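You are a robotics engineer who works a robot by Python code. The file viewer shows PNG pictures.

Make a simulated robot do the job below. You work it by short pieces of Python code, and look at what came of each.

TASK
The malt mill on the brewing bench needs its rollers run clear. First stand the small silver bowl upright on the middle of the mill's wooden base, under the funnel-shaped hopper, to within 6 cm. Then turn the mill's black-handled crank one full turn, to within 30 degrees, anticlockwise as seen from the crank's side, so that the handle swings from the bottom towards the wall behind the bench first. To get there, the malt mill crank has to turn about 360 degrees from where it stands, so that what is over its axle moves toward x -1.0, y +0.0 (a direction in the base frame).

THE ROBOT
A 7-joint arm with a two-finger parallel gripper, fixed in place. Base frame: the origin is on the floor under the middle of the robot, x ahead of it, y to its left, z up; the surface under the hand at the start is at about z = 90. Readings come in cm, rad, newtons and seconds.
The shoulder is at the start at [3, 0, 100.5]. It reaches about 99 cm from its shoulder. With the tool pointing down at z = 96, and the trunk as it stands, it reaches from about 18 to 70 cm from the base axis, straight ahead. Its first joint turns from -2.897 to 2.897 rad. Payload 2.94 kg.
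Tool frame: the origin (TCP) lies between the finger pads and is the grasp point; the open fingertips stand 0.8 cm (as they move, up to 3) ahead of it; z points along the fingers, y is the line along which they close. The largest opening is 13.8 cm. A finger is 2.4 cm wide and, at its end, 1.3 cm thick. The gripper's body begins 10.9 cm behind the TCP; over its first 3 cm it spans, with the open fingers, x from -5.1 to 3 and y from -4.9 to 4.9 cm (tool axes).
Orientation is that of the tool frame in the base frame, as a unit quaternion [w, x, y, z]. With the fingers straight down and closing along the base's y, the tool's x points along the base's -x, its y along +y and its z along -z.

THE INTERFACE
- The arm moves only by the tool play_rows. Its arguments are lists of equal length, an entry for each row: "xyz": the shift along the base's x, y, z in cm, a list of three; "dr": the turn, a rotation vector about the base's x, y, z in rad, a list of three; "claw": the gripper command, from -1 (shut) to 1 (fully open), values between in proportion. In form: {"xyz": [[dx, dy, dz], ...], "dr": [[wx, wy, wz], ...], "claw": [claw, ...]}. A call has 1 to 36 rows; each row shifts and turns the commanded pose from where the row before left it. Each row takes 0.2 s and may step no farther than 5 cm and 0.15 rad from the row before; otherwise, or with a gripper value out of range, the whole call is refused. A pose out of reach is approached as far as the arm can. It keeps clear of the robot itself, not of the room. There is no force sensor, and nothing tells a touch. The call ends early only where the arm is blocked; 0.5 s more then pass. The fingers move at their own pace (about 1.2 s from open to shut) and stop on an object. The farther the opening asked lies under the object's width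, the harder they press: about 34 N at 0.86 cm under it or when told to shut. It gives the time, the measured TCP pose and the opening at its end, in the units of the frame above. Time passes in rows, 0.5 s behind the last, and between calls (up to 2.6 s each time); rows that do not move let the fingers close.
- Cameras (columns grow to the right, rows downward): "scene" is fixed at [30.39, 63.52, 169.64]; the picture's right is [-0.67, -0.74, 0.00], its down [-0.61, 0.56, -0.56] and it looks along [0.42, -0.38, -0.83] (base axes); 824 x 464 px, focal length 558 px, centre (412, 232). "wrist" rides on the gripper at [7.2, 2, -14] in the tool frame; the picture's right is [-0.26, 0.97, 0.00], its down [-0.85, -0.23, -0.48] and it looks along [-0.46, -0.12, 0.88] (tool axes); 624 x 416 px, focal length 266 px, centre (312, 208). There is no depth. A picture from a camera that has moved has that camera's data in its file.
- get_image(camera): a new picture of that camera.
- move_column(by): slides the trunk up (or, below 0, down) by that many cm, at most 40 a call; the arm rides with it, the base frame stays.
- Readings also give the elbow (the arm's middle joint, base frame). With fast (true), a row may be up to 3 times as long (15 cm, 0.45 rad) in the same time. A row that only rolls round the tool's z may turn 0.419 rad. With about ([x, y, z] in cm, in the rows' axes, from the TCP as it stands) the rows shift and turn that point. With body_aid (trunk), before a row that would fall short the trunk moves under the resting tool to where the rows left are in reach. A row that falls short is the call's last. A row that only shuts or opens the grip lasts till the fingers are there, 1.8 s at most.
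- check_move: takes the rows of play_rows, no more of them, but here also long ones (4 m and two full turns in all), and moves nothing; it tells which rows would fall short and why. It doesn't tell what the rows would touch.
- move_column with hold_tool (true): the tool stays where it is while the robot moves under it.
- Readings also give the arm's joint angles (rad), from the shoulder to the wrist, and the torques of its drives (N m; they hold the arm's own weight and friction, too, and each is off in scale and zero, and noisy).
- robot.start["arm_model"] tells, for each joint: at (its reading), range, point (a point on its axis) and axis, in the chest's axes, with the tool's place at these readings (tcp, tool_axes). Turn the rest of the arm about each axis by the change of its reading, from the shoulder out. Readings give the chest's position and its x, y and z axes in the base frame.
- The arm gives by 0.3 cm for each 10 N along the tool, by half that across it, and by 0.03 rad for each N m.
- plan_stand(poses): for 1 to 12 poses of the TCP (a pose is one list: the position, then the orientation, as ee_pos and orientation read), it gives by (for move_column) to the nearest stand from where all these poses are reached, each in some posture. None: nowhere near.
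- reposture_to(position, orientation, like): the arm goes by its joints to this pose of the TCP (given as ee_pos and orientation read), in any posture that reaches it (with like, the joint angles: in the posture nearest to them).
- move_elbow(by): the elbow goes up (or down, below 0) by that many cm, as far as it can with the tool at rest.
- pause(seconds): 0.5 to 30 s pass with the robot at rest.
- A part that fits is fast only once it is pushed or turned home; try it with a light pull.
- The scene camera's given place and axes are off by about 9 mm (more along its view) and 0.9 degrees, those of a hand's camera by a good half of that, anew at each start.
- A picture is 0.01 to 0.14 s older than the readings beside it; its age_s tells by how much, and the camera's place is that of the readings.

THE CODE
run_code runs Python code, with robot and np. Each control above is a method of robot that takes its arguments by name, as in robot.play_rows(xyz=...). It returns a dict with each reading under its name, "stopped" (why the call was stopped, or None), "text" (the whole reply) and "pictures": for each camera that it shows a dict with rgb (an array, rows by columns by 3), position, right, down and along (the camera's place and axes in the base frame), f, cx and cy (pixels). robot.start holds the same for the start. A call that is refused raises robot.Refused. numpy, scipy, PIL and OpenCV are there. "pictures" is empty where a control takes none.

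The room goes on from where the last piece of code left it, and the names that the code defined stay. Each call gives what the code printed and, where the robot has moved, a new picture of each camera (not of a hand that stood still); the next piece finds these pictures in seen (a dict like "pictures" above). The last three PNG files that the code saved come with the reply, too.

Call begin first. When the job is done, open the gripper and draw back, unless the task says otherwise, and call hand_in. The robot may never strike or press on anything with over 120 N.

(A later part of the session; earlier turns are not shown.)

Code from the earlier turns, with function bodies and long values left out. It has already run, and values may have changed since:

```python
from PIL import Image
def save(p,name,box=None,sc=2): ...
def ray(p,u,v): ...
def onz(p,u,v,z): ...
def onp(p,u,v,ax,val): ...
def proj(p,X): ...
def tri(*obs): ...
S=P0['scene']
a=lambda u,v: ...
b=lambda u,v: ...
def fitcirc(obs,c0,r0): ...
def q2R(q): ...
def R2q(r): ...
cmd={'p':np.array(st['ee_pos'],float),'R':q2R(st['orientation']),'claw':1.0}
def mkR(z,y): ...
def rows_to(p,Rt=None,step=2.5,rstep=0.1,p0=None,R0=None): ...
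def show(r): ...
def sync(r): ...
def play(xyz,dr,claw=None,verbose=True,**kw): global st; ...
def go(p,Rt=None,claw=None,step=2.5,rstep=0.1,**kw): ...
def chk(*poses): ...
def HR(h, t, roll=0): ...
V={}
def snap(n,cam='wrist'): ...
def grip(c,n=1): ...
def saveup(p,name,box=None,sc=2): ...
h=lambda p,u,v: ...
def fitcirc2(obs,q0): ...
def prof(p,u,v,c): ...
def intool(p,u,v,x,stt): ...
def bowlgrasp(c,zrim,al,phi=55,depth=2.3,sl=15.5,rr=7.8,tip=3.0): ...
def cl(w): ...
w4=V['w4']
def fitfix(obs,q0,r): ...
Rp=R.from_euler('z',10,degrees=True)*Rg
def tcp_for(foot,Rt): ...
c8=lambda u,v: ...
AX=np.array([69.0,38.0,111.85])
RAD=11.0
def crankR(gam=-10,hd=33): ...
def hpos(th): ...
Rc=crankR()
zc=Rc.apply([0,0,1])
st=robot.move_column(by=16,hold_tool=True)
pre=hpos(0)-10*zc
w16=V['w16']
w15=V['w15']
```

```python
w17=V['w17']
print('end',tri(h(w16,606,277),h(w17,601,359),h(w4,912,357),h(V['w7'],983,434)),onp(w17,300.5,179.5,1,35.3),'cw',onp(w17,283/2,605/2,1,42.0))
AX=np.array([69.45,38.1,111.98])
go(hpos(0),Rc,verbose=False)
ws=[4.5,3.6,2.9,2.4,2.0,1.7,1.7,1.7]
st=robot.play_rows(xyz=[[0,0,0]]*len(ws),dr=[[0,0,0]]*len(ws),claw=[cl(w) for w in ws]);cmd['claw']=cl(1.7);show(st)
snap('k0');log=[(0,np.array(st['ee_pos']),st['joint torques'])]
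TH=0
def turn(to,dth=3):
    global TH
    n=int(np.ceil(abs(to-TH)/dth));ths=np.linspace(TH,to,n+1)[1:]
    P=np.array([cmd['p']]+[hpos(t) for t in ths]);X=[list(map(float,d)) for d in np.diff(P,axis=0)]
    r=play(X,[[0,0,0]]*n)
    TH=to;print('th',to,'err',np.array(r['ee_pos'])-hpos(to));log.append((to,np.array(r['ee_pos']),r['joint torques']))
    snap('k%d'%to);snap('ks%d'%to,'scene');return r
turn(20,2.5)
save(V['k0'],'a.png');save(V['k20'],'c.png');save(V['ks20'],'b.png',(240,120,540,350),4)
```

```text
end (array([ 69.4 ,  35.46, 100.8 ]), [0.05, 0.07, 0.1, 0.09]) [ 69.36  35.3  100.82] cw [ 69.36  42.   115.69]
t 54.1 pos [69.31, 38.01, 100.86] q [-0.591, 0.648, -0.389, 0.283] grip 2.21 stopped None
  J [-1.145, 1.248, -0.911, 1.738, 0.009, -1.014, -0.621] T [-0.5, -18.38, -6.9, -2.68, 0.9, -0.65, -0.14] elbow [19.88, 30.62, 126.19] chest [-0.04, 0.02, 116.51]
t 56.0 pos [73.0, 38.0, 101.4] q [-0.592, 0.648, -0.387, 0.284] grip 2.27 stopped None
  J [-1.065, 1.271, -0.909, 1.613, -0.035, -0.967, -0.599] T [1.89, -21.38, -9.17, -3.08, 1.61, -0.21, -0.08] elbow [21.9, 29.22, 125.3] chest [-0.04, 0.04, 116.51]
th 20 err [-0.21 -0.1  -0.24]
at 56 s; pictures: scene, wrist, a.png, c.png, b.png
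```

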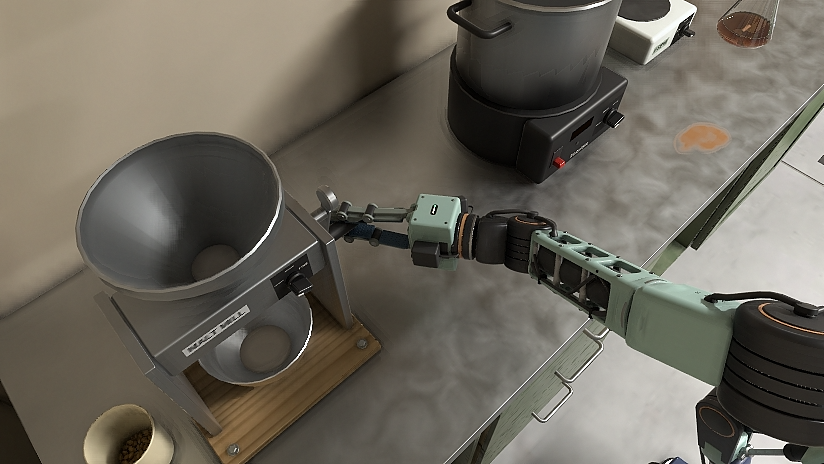

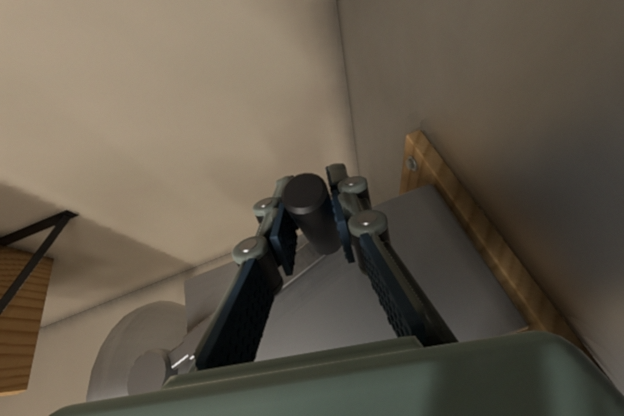

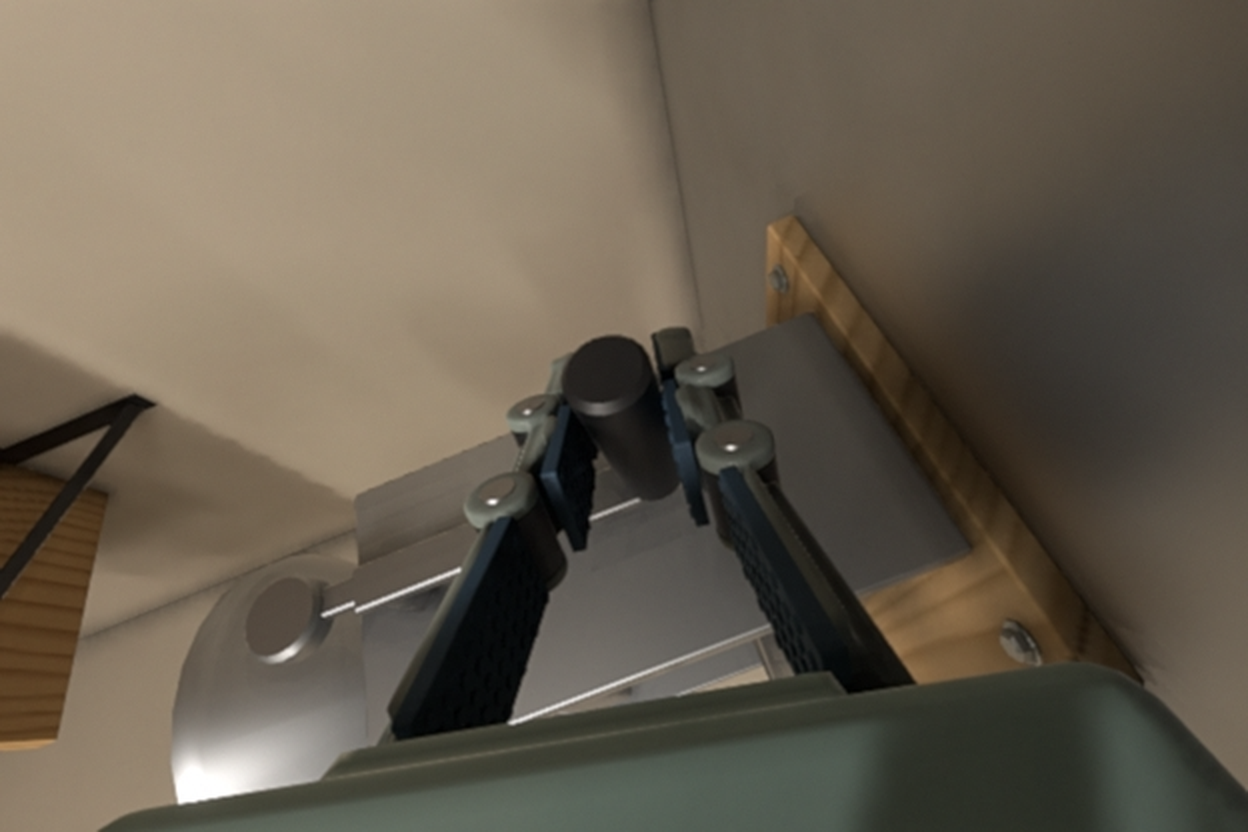

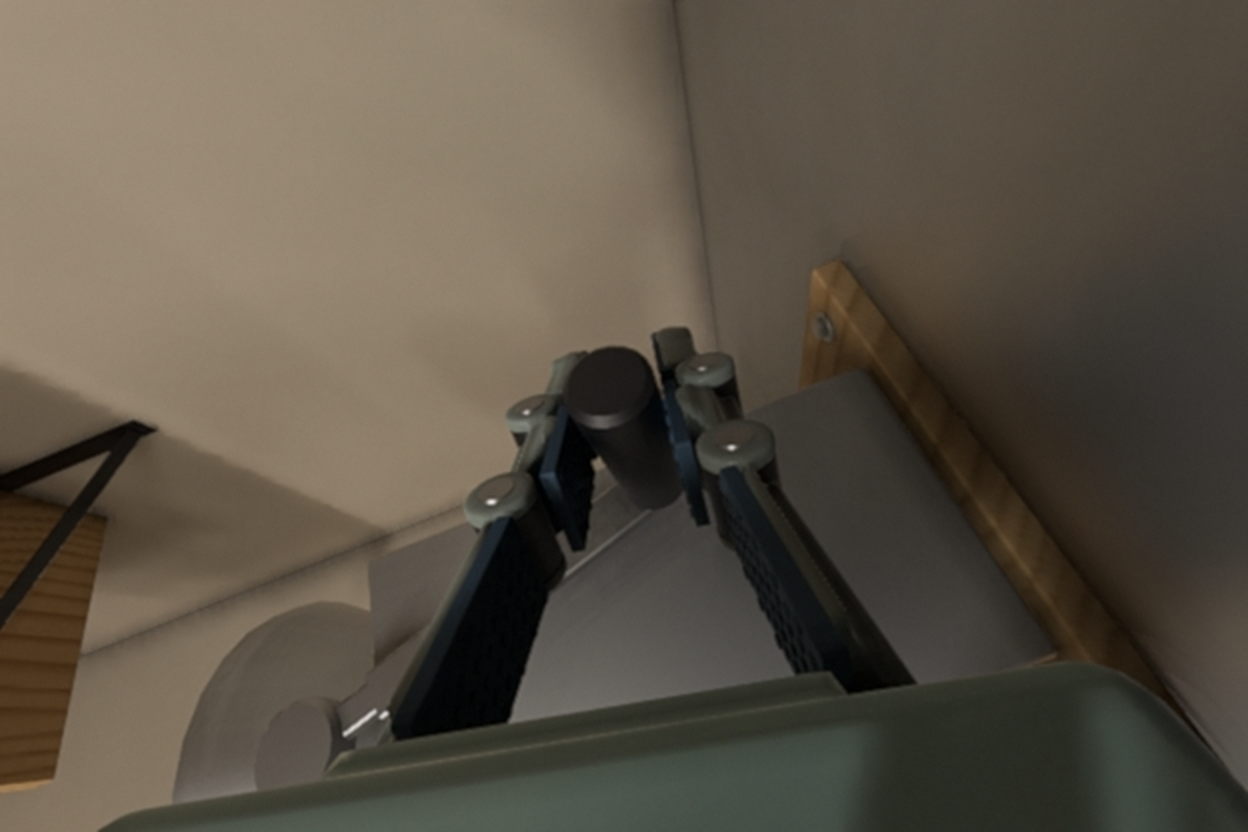

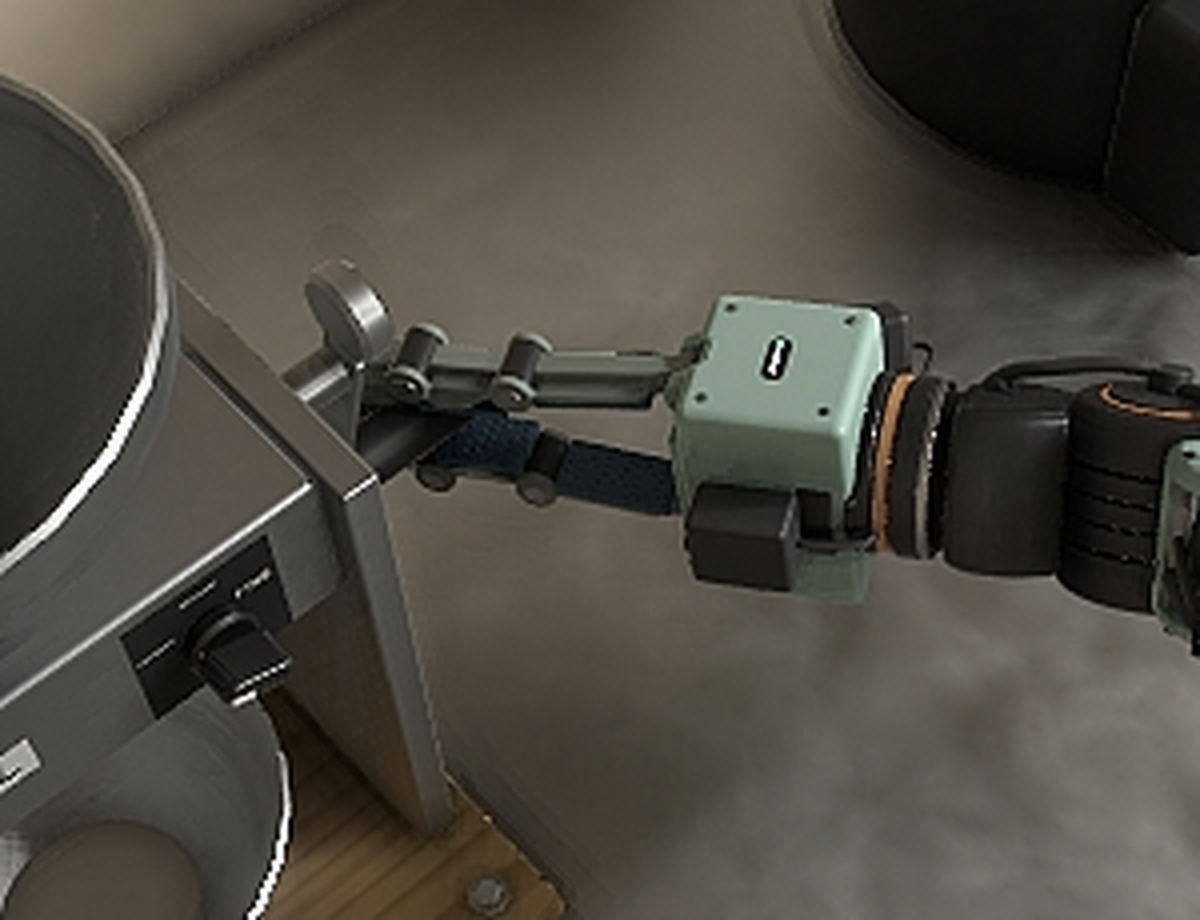

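```python
def strip(names,fn='a.png'):
    ims=[Image.fromarray(V[n]['rgb']).crop((212,110,412,310)).resize((500,500),Image.BICUBIC) for n in names]
    o=Image.new('RGB',(500*len(ims),500))
    for i,m in enumerate(ims):o.paste(m,(500*i,0))
    o.save(fn)
for t in (45,70,90):
    r=turn(t)
    if r['stopped'] or np.linalg.norm(np.array(r['ee_pos'])-hpos(t))>0.9: break
strip([f'k{l[0]}' for l in log[-3:]]);save(V['ks%d'%TH],'b.png',(220,80,520,310),4)
```

```text
t 58.3 pos [77.48, 37.98, 103.49] q [-0.589, 0.648, -0.388, 0.285] grip 2.27 stopped None
  J [-0.979, 1.265, -0.916, 1.463, -0.115, -0.878, -0.555] T [-1.39, -30.15, -11.28, -6.55, 2.75, -2.59, -0.03] elbow [24.82, 27.32, 125.4] chest [0.18, 0.04, 116.56]
th 45 err [ 0.25 -0.12 -0.71]
t 60.4 pos [80.16, 37.88, 107.74] q [-0.589, 0.648, -0.389, 0.287] grip 2.16 stopped None
  J [-0.932, 1.225, -0.941, 1.368, -0.22, -0.799, -0.475] T [-2.4, -28.0, -8.34, -7.27, 1.66, -2.55, 0.06] elbow [25.71, 26.13, 126.78] chest [0.18, -0.0, 116.57]
th 70 err [ 0.37 -0.22 -0.48]
t 62.2 pos [80.58, 37.84, 111.88] q [-0.59, 0.647, -0.389, 0.287] grip 2.31 stopped None
  J [-0.923, 1.155, -0.944, 1.354, -0.311, -0.759, -0.428] T [-2.28, -25.4, -7.16, -6.52, 1.38, -1.9, -0.05] elbow [25.7, 25.09, 128.92] chest [-0.0, -0.06, 116.39]
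th 90 err [ 0.13 -0.26 -0.1 ]
at 62 s; pictures: scene, wrist, a.png, b.png
```

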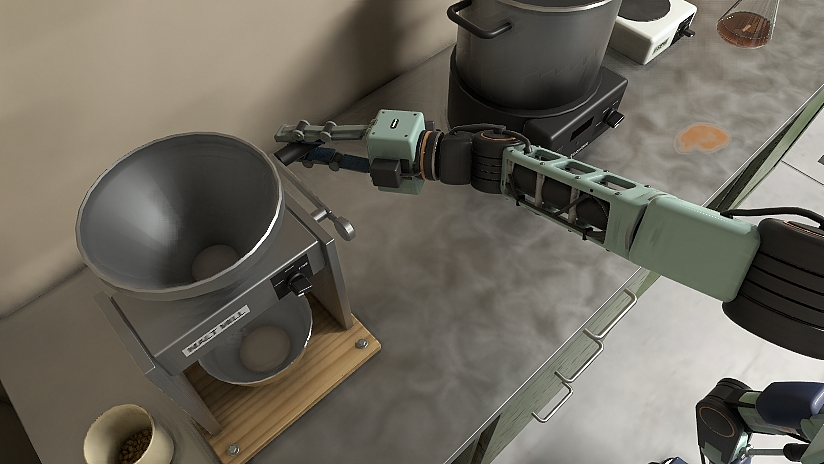

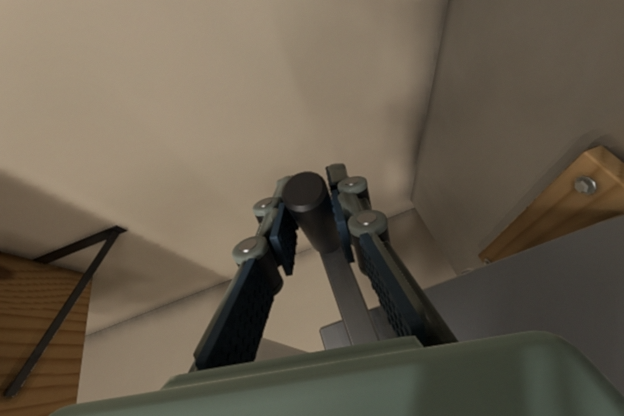

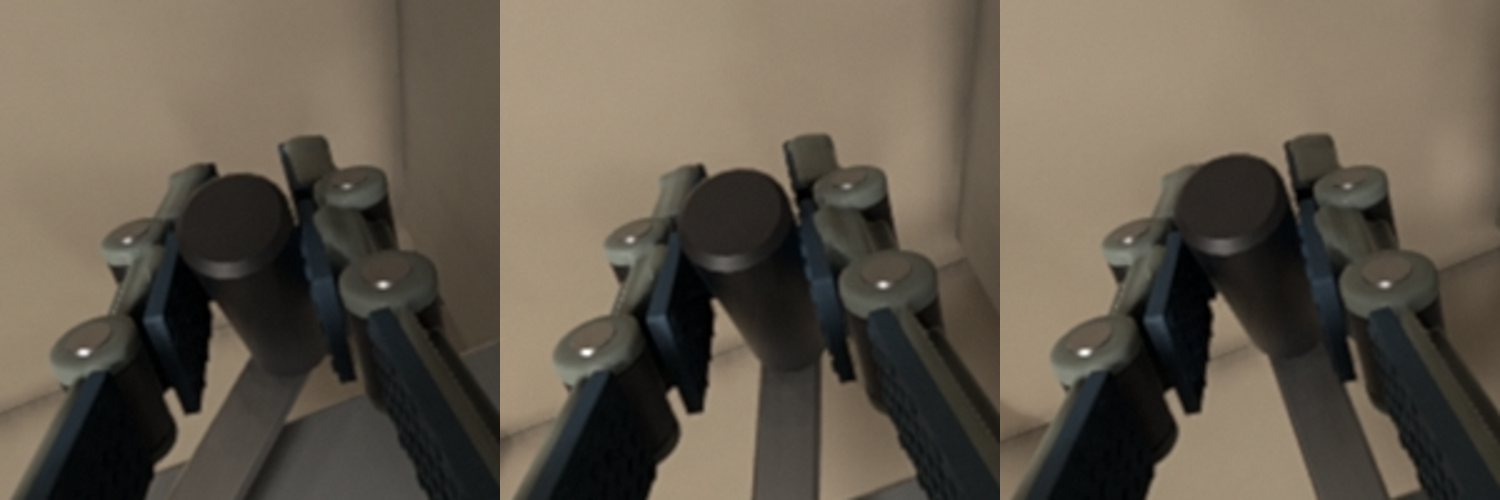

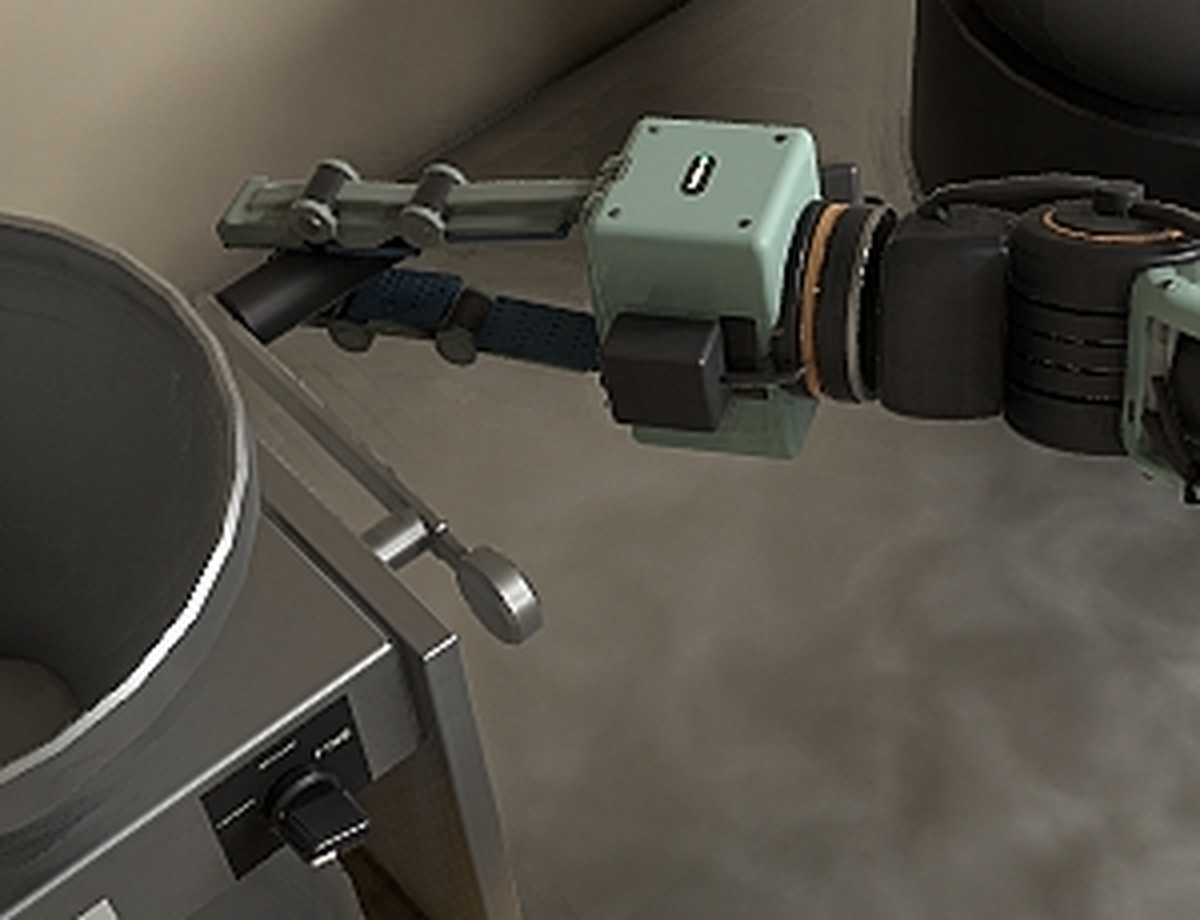

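```python
for t in (120,150,180):
    r=turn(t)
    if r['stopped'] or np.linalg.norm(np.array(r['ee_pos'])-hpos(t))>0.9: break
strip([f'k{l[0]}' for l in log[-3:]]);save(V['ks%d'%TH],'b.png',(220,60,520,290),4)
```

```text
t 64.4 pos [79.07, 37.9, 117.43] q [-0.59, 0.648, -0.389, 0.285] grip 2.31 stopped None
  J [-0.969, 1.037, -0.977, 1.41, -0.428, -0.73, -0.363] T [-2.13, -22.96, -6.49, -7.8, 1.17, -1.38, 0.0] elbow [23.44, 24.43, 132.82] chest [0.05, 0.02, 116.47]
th 120 err [ 0.09 -0.2  -0.05]
t 66.7 pos [74.88, 37.89, 121.44] q [-0.59, 0.648, -0.389, 0.285] grip 2.26 stopped None
  J [-1.079, 0.895, -1.012, 1.564, -0.48, -0.719, -0.391] T [-0.3, -21.68, -7.37, -7.41, 1.45, -1.27, -0.07] elbow [19.62, 24.26, 137.58] chest [0.03, 0.03, 116.46]
th 150 err [-0.07 -0.21 -0.07]
t 69.1 pos [69.56, 37.89, 123.01] q [-0.59, 0.646, -0.389, 0.287] grip 2.29 stopped None
  J [-1.239, 0.794, -1.086, 1.751, -0.445, -0.733, -0.466] T [-1.71, -17.01, -4.9, -6.33, 0.79, -1.23, -0.02] elbow [14.42, 24.57, 140.61] chest [-0.0, 0.03, 116.44]
th 180 err [ 0.11 -0.21  0.03]
at 69 s; pictures: scene, wrist, a.png, b.png
```

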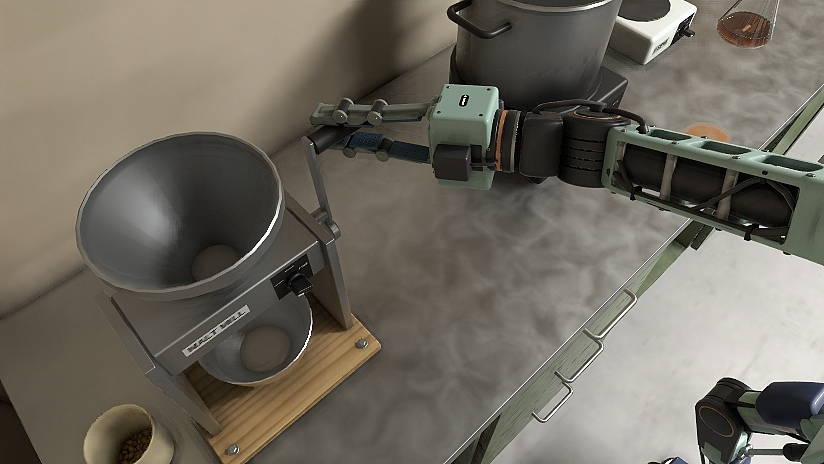

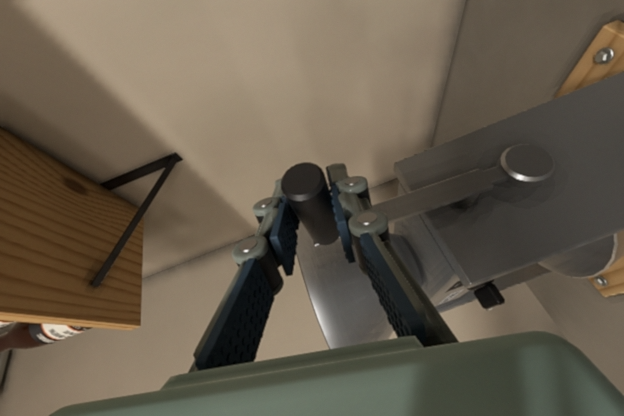

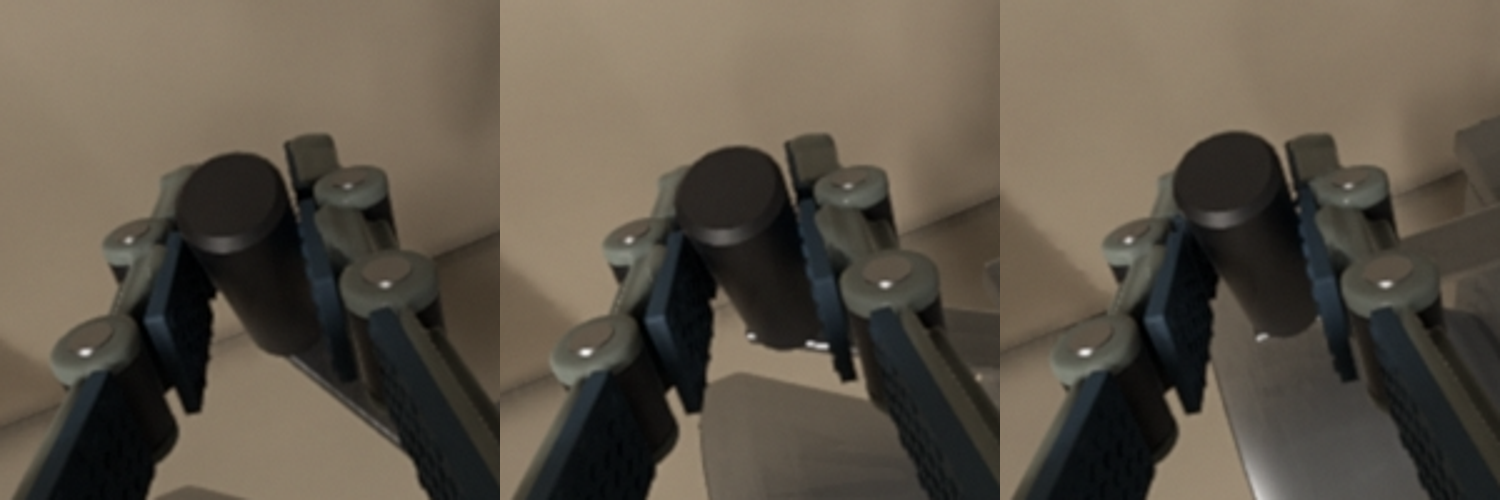

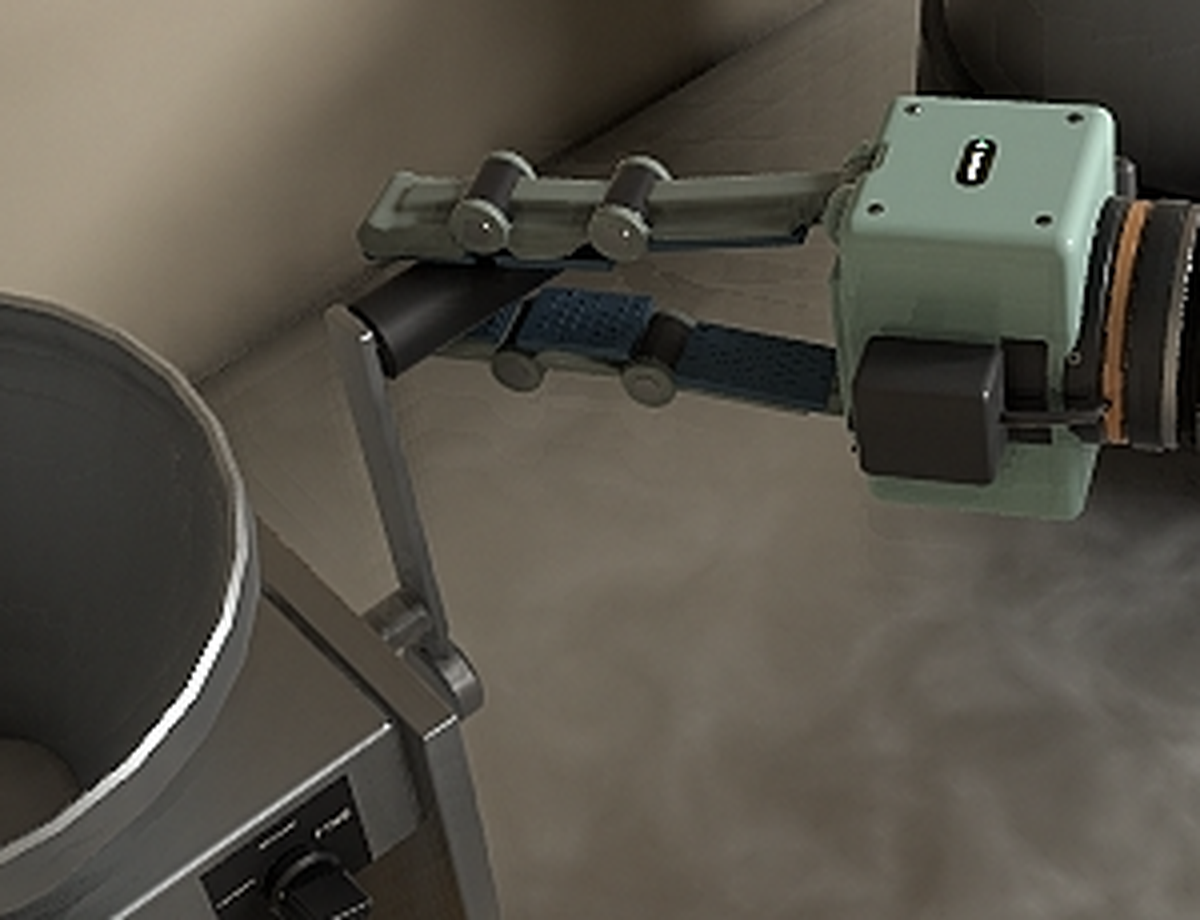

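```python
for t in (205,235,270):
    r=turn(t)
    if r['stopped'] or np.linalg.norm(np.array(r['ee_pos'])-hpos(t))>0.9: break
strip([f'k{l[0]}' for l in log[-3:]]);save(V['ks%d'%TH],'b.png',(260,120,560,350),4)
```

```text
t 71.4 pos [64.7, 37.86, 122.35] q [-0.595, 0.644, -0.387, 0.286] grip 2.31 stopped None
  J [-1.384, 0.761, -1.152, 1.913, -0.358, -0.778, -0.548] T [-0.97, -11.55, -3.86, -3.85, 0.2, 0.12, -0.03] elbow [11.04, 24.73, 141.85] chest [0.02, -0.09, 116.55]
th 205 err [-0.1  -0.24  0.4 ]
t 73.7 pos [60.1, 37.92, 118.71] q [-0.595, 0.645, -0.385, 0.284] grip 2.31 stopped None
  J [-1.491, 0.784, -1.162, 2.072, -0.232, -0.866, -0.63] T [1.23, -11.85, -4.95, -4.47, 0.5, 0.52, -0.05] elbow [8.22, 25.92, 140.78] chest [-0.12, -0.2, 116.42]
th 235 err [-0.34 -0.18  0.42]
t 76.5 pos [58.48, 37.86, 111.97] q [-0.59, 0.647, -0.389, 0.285] grip 2.28 stopped None
  J [-1.491, 0.925, -1.094, 2.135, -0.08, -0.981, -0.646] T [-1.72, -15.26, -5.45, -4.62, 0.68, -1.25, 0.01] elbow [8.05, 29.4, 136.83] chest [0.14, 0.0, 116.44]
th 270 err [ 0.03 -0.24 -0.01]
at 77 s; pictures: scene, wrist, a.png, b.png
```

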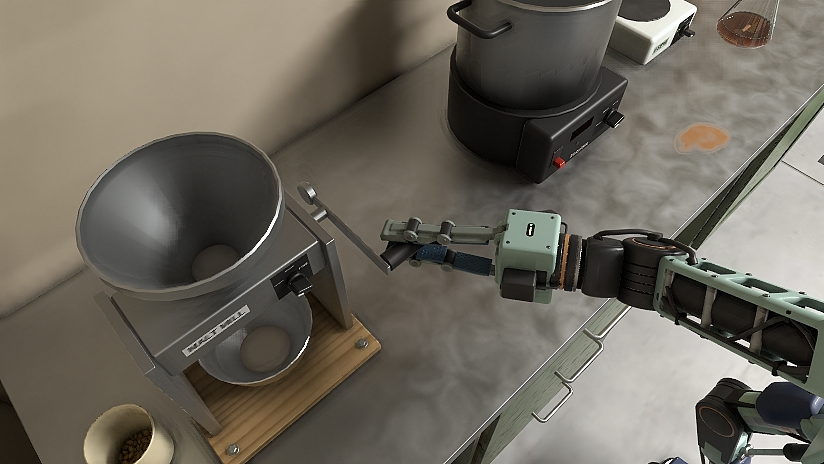

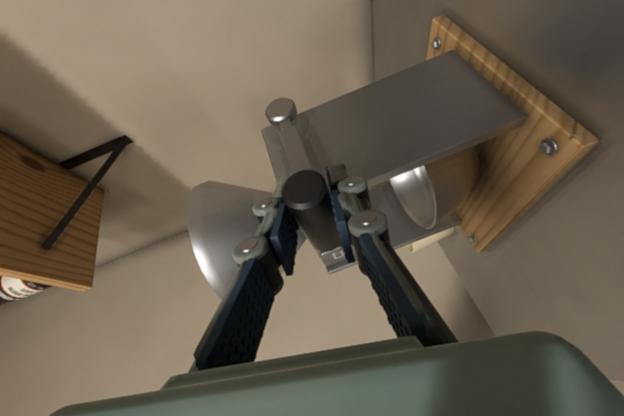

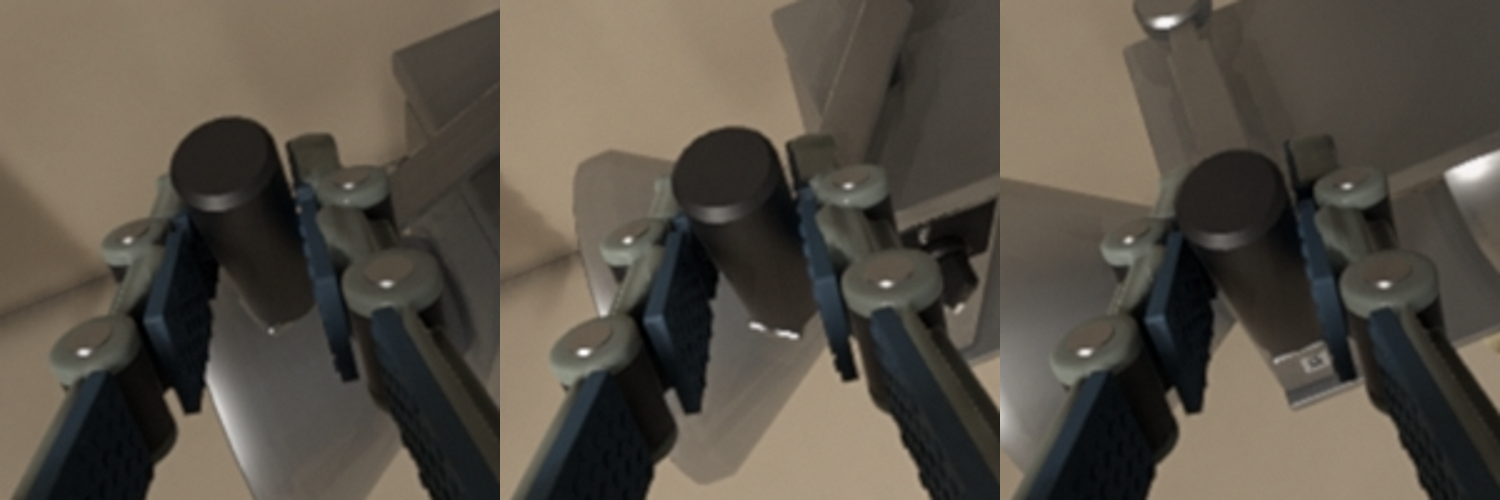

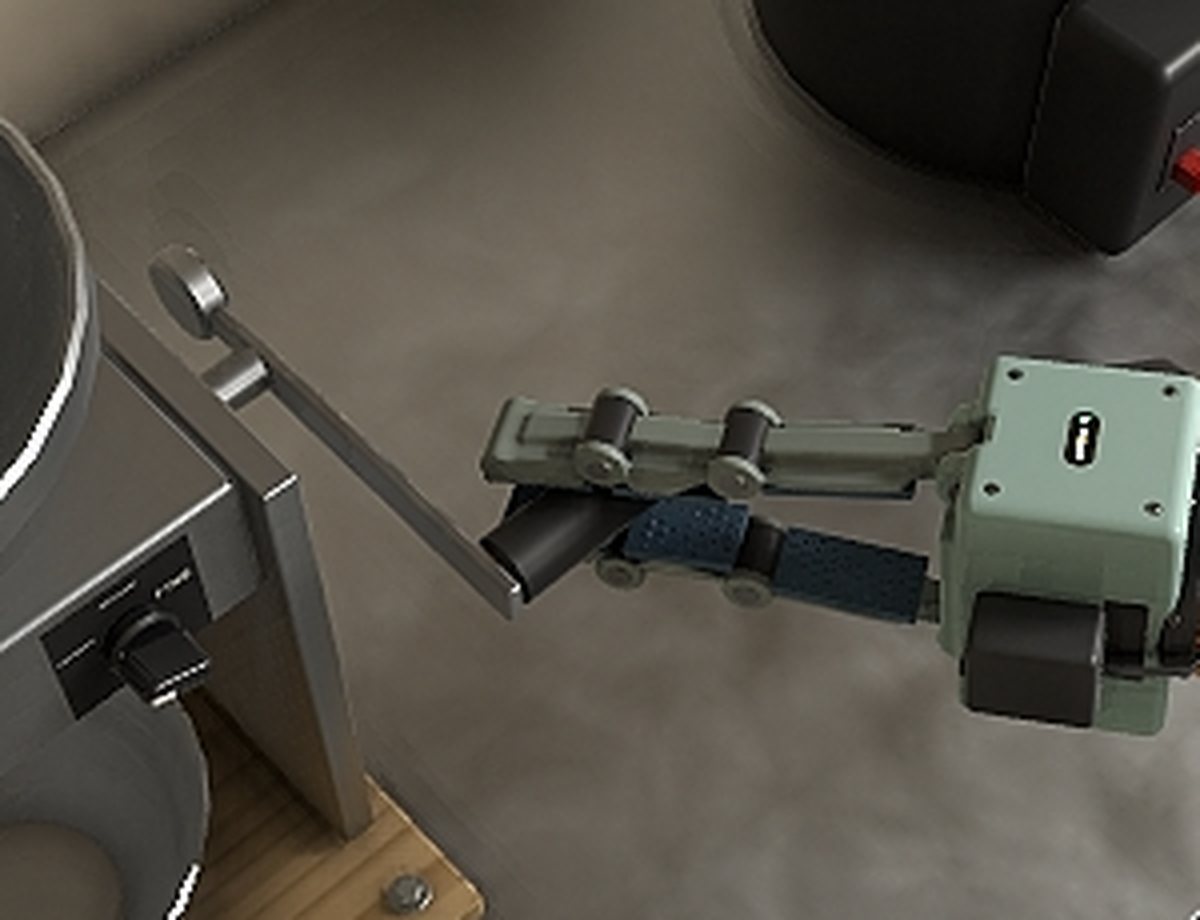

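```python
for t in (300,330,364):
    r=turn(t)
    if r['stopped'] or np.linalg.norm(np.array(r['ee_pos'])-hpos(t))>0.9: break
strip([f'k{l[0]}' for l in log[-3:]]);save(V['ks%d'%TH],'b.png',(260,150,560,380),4)
```

```text
t 78.8 pos [59.92, 37.92, 106.53] q [-0.591, 0.647, -0.388, 0.285] grip 2.28 stopped None
  J [-1.401, 1.065, -1.0, 2.077, 0.016, -1.056, -0.646] T [-2.13, -16.23, -6.02, -3.15, 0.56, -1.15, -0.13] elbow [11.26, 31.52, 132.22] chest [0.13, -0.01, 116.44]
th 300 err [-0.   -0.18  0.05]
t 81.1 pos [63.81, 37.93, 102.58] q [-0.592, 0.647, -0.388, 0.283] grip 2.31 stopped None
  J [-1.281, 1.18, -0.941, 1.936, 0.044, -1.075, -0.635] T [-0.22, -15.93, -5.77, -2.09, 0.62, -0.34, -0.16] elbow [15.6, 32.0, 128.43] chest [0.1, 0.0, 116.45]
th 330 err [-0.14 -0.17  0.13]
t 84.0 pos [70.05, 38.06, 100.73] q [-0.588, 0.65, -0.388, 0.284] grip 2.29 stopped None
  J [-1.14, 1.267, -0.932, 1.714, -0.002, -1.004, -0.593] T [0.87, -22.52, -10.77, -4.04, 2.32, -1.18, -0.16] elbow [20.04, 30.78, 125.36] chest [0.06, 0.04, 116.46]
th 364 err [-0.17 -0.04 -0.28]
at 84 s; pictures: scene, wrist, a.png, b.png
```

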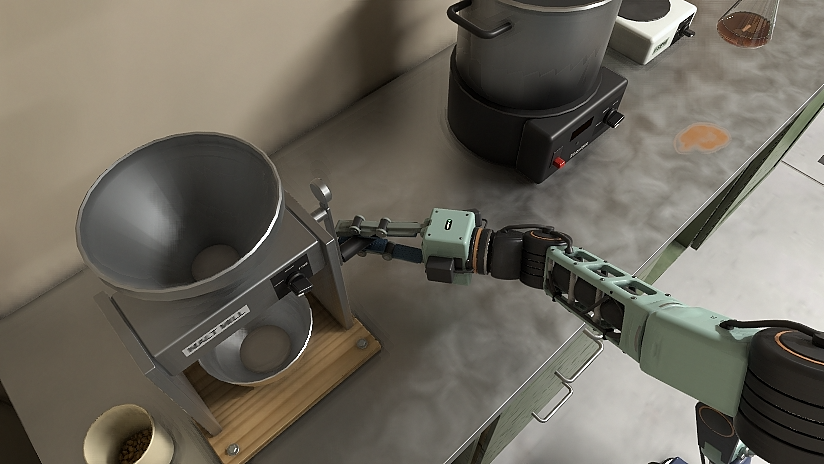

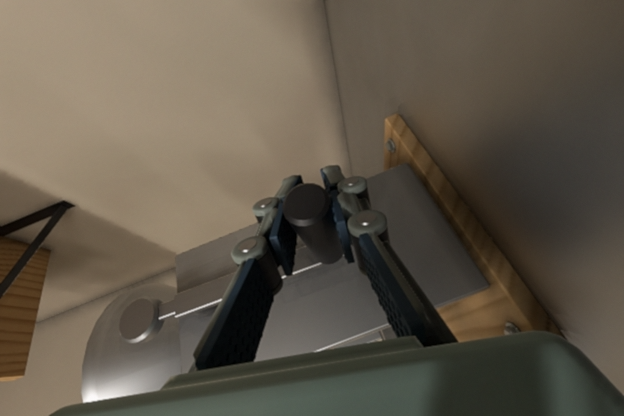

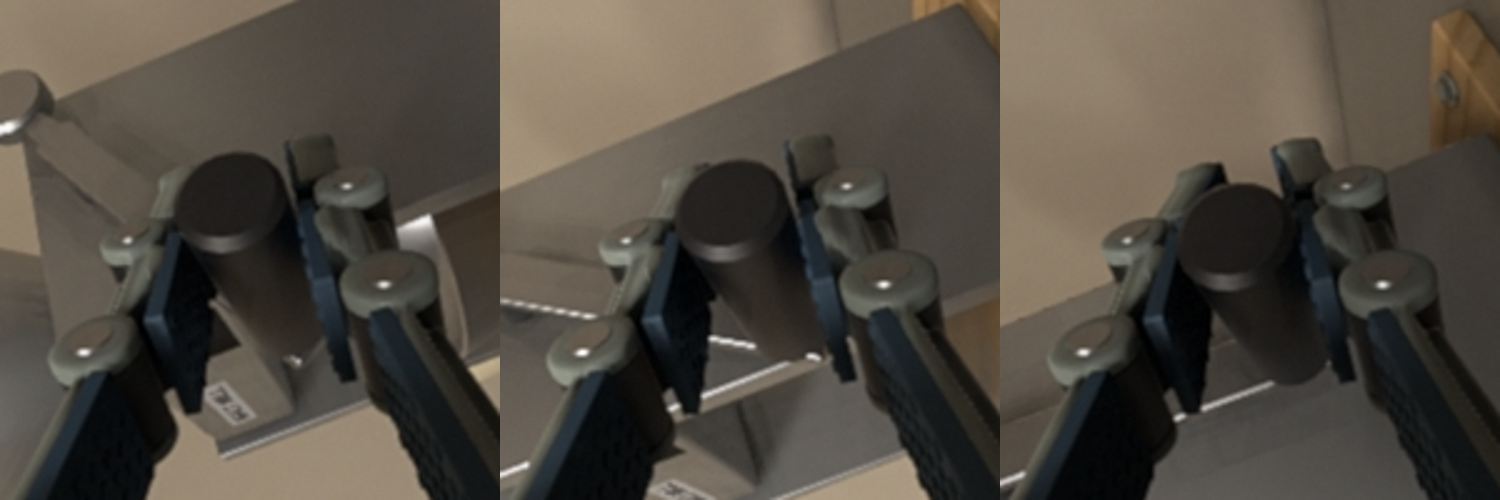

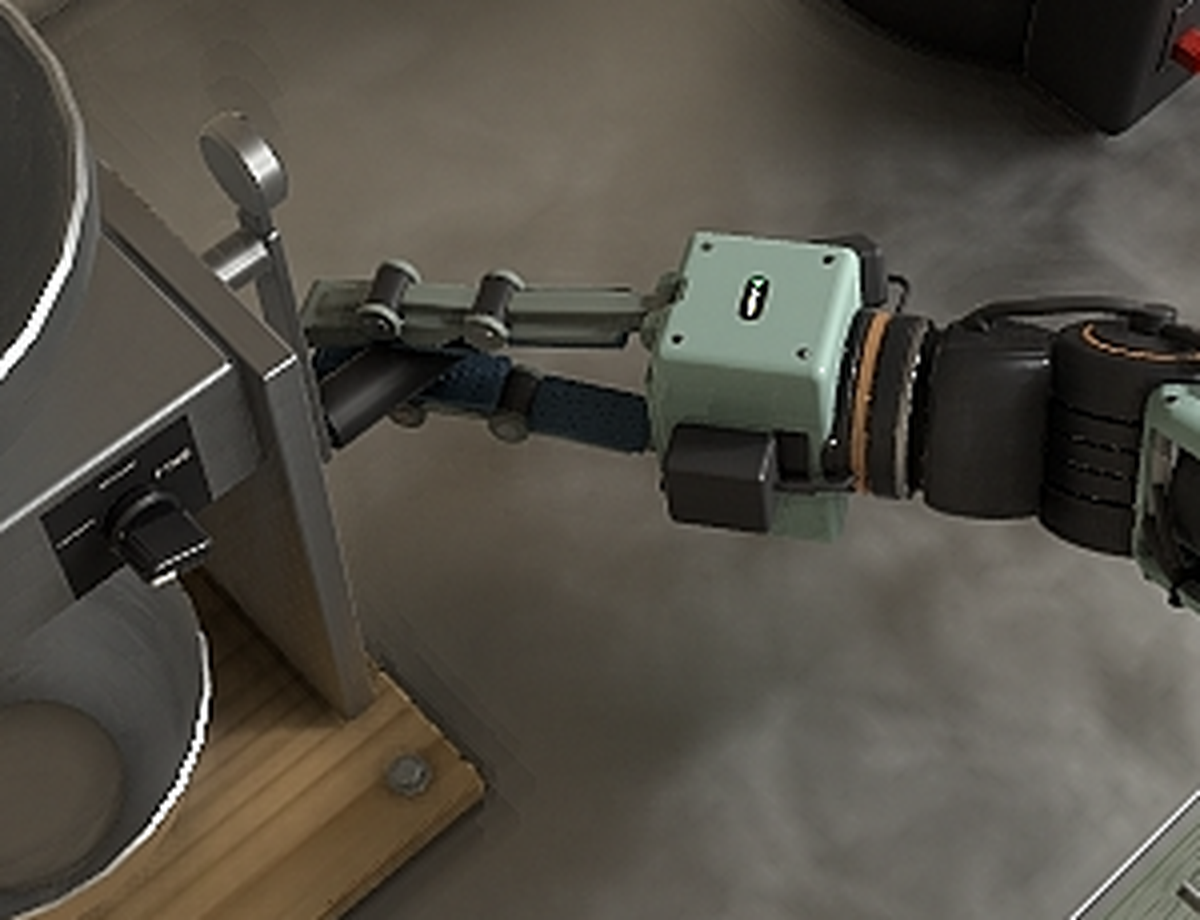

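```python
ws=[2.2,2.8,3.6,4.6,5.5,5.5,5.5]
st=robot.play_rows(xyz=[[0,0,0]]*len(ws),dr=[[0,0,0]]*len(ws),claw=[cl(w) for w in ws]);cmd['claw']=cl(5.5);show(st)
go(cmd['p']-11*zc,Rc,step=1.5)
snap('f1')
go([52,24,114],Rc,step=2)
grip(1.0)
st=robot.pause(seconds=2)
F=snap('fs','scene')
d=np.abs(F['rgb'].astype(int)-S['rgb'].astype(int)).max(2)
Image.fromarray(np.clip(d*4,0,255).astype(np.uint8)).resize((1236,696)).save('a.png')
o=Image.new('RGB',(1320,780))
for i,p in enumerate((S,F)): o.paste(Image.fromarray(p['rgb']).crop((180,160,400,420)).resize((660,780),Image.LANCZOS),(660*i,0))
o.save('b.png');save(V['f1'],'c.png')
```

```text
t 86.3 pos [70.17, 38.06, 100.79] q [-0.59, 0.648, -0.388, 0.284] grip 5.54 stopped None
  J [-1.14, 1.272, -0.93, 1.71, 0.009, -1.005, -0.599] T [-0.54, -20.46, -8.24, -3.38, 1.39, -1.05, -0.16] elbow [20.04, 30.85, 124.97] chest [0.04, 0.0, 116.46]
t 88.4 pos [60.99, 31.98, 102.4] q [-0.59, 0.648, -0.388, 0.284] grip 5.54 stopped None
  J [-1.267, 1.162, -0.96, 2.121, 0.005, -1.253, -0.62] T [0.1, -17.0, -7.4, -2.21, 1.49, -1.15, -0.21] elbow [15.71, 31.33, 128.87] chest [0.05, 0.01, 116.46]
t 90.7 pos [51.99, 23.87, 113.73] q [-0.589, 0.649, -0.388, 0.285] grip 5.54 stopped None
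  J [-1.471, 0.829, -1.302, 2.529, -0.314, -1.36, -0.625] T [0.32, -10.88, -5.95, -3.67, 1.62, -1.2, -0.2] elbow [9.02, 26.54, 140.02] chest [0.04, 0.01, 116.5]
t 91.6 pos [52.02, 23.87, 113.78] q [-0.59, 0.649, -0.388, 0.284] grip 13.79 stopped None
  J [-1.471, 0.827, -1.304, 2.529, -0.316, -1.36, -0.627] T [-0.31, -11.55, -5.7, -3.84, 1.49, -1.08, -0.13] elbow [9.02, 26.54, 140.02] chest [0.04, 0.0, 116.5]
at 94 s; pictures: scene, wrist, a.png, b.png, c.png
```

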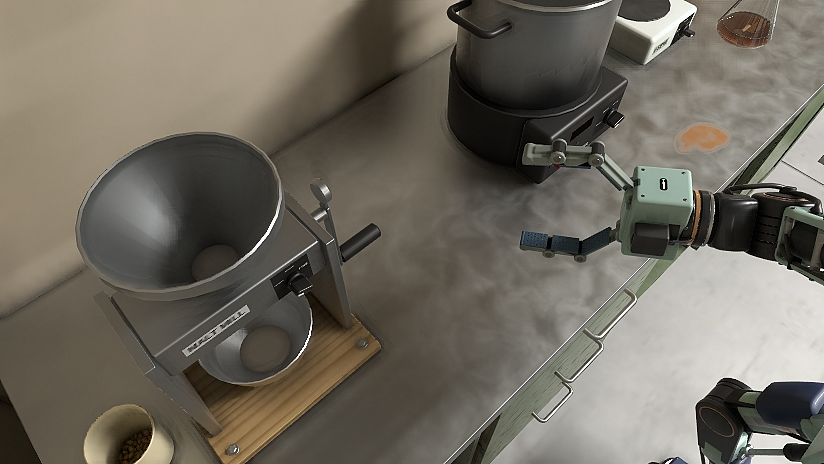

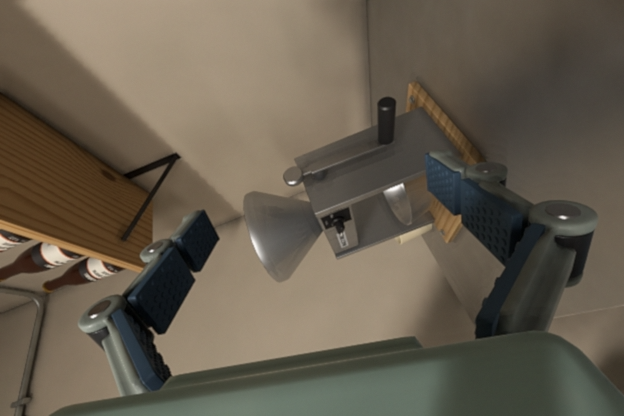

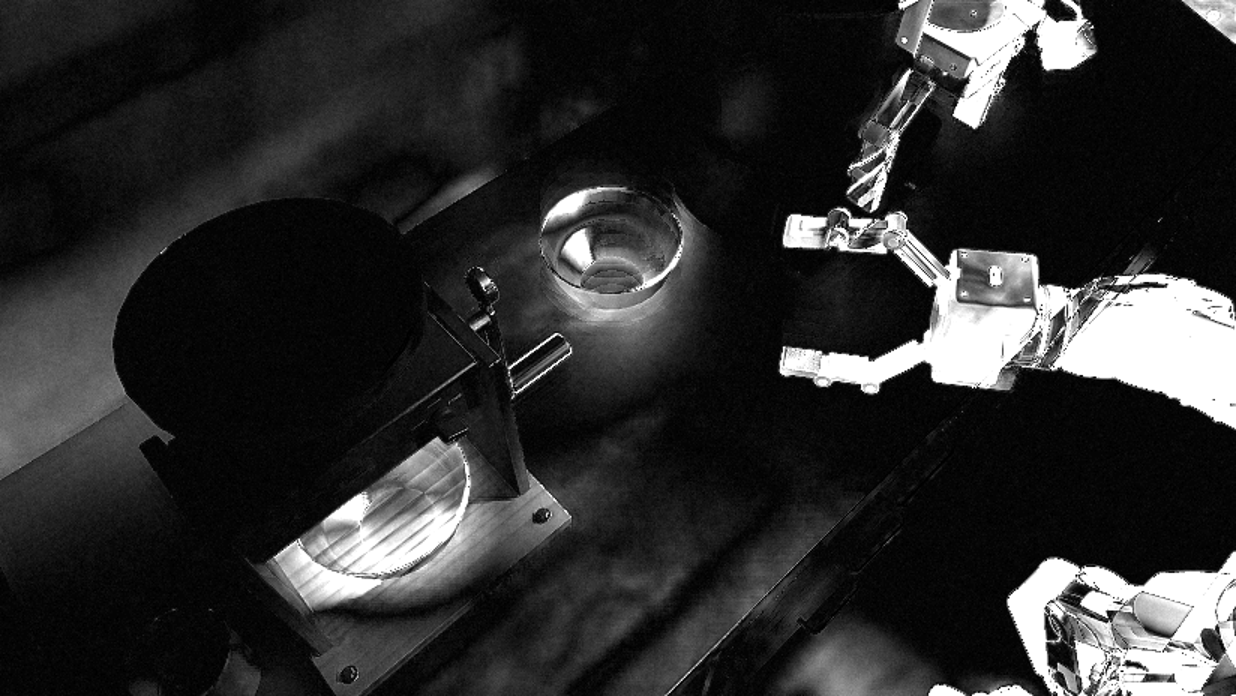

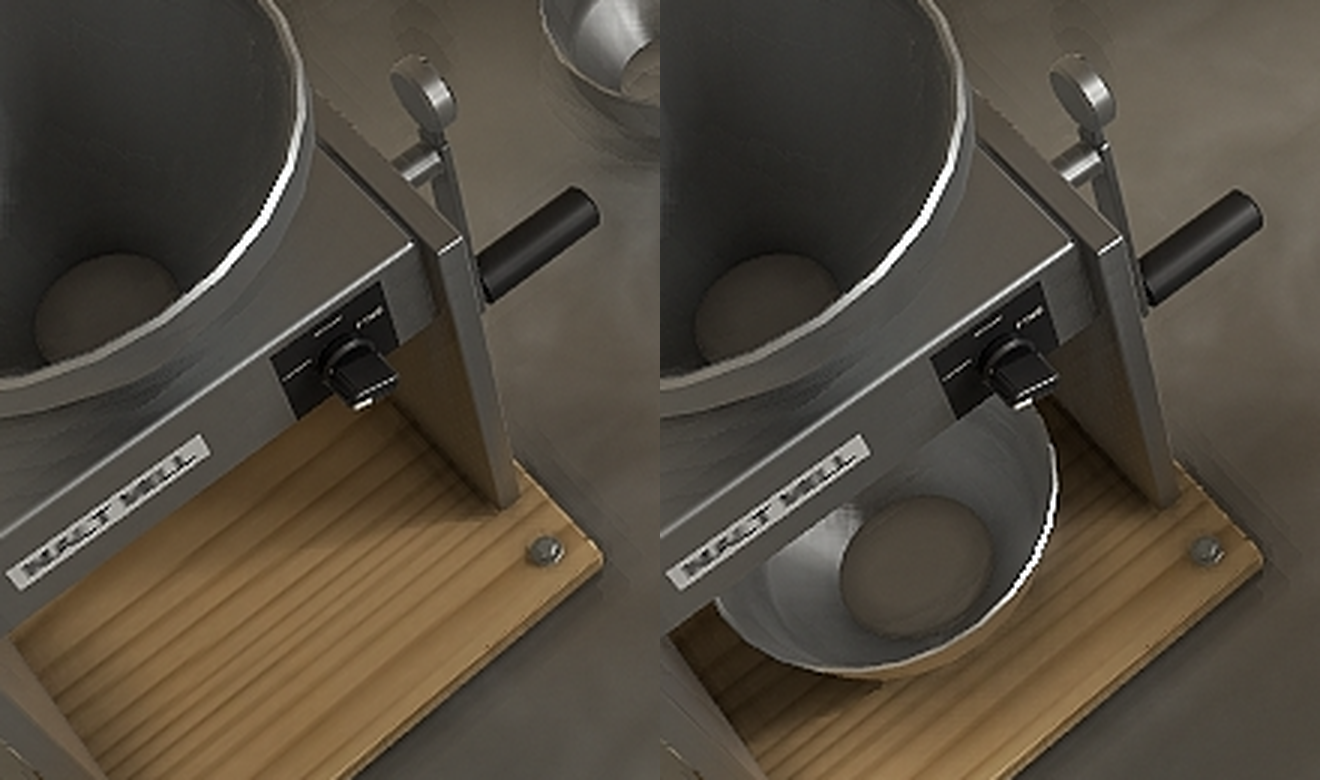

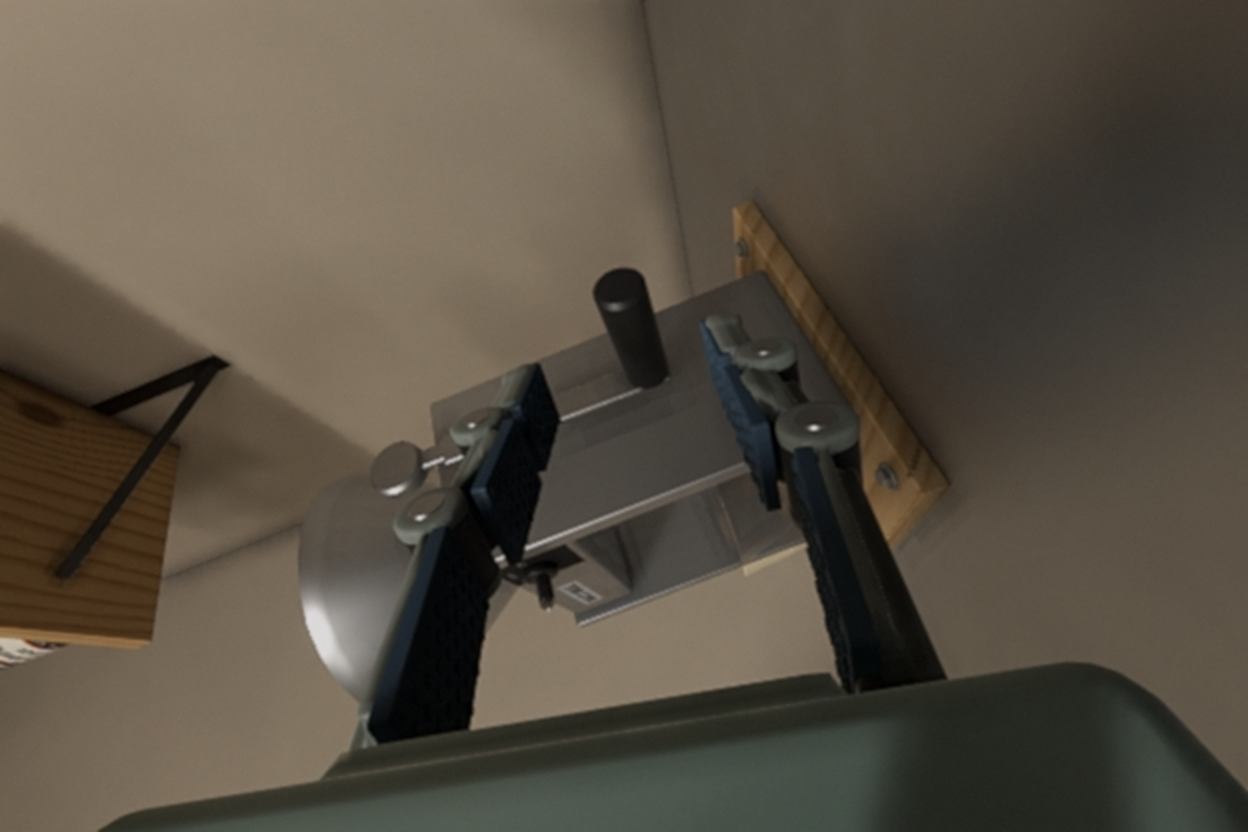

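Request:
hand_in()

```text
Handed in.
```

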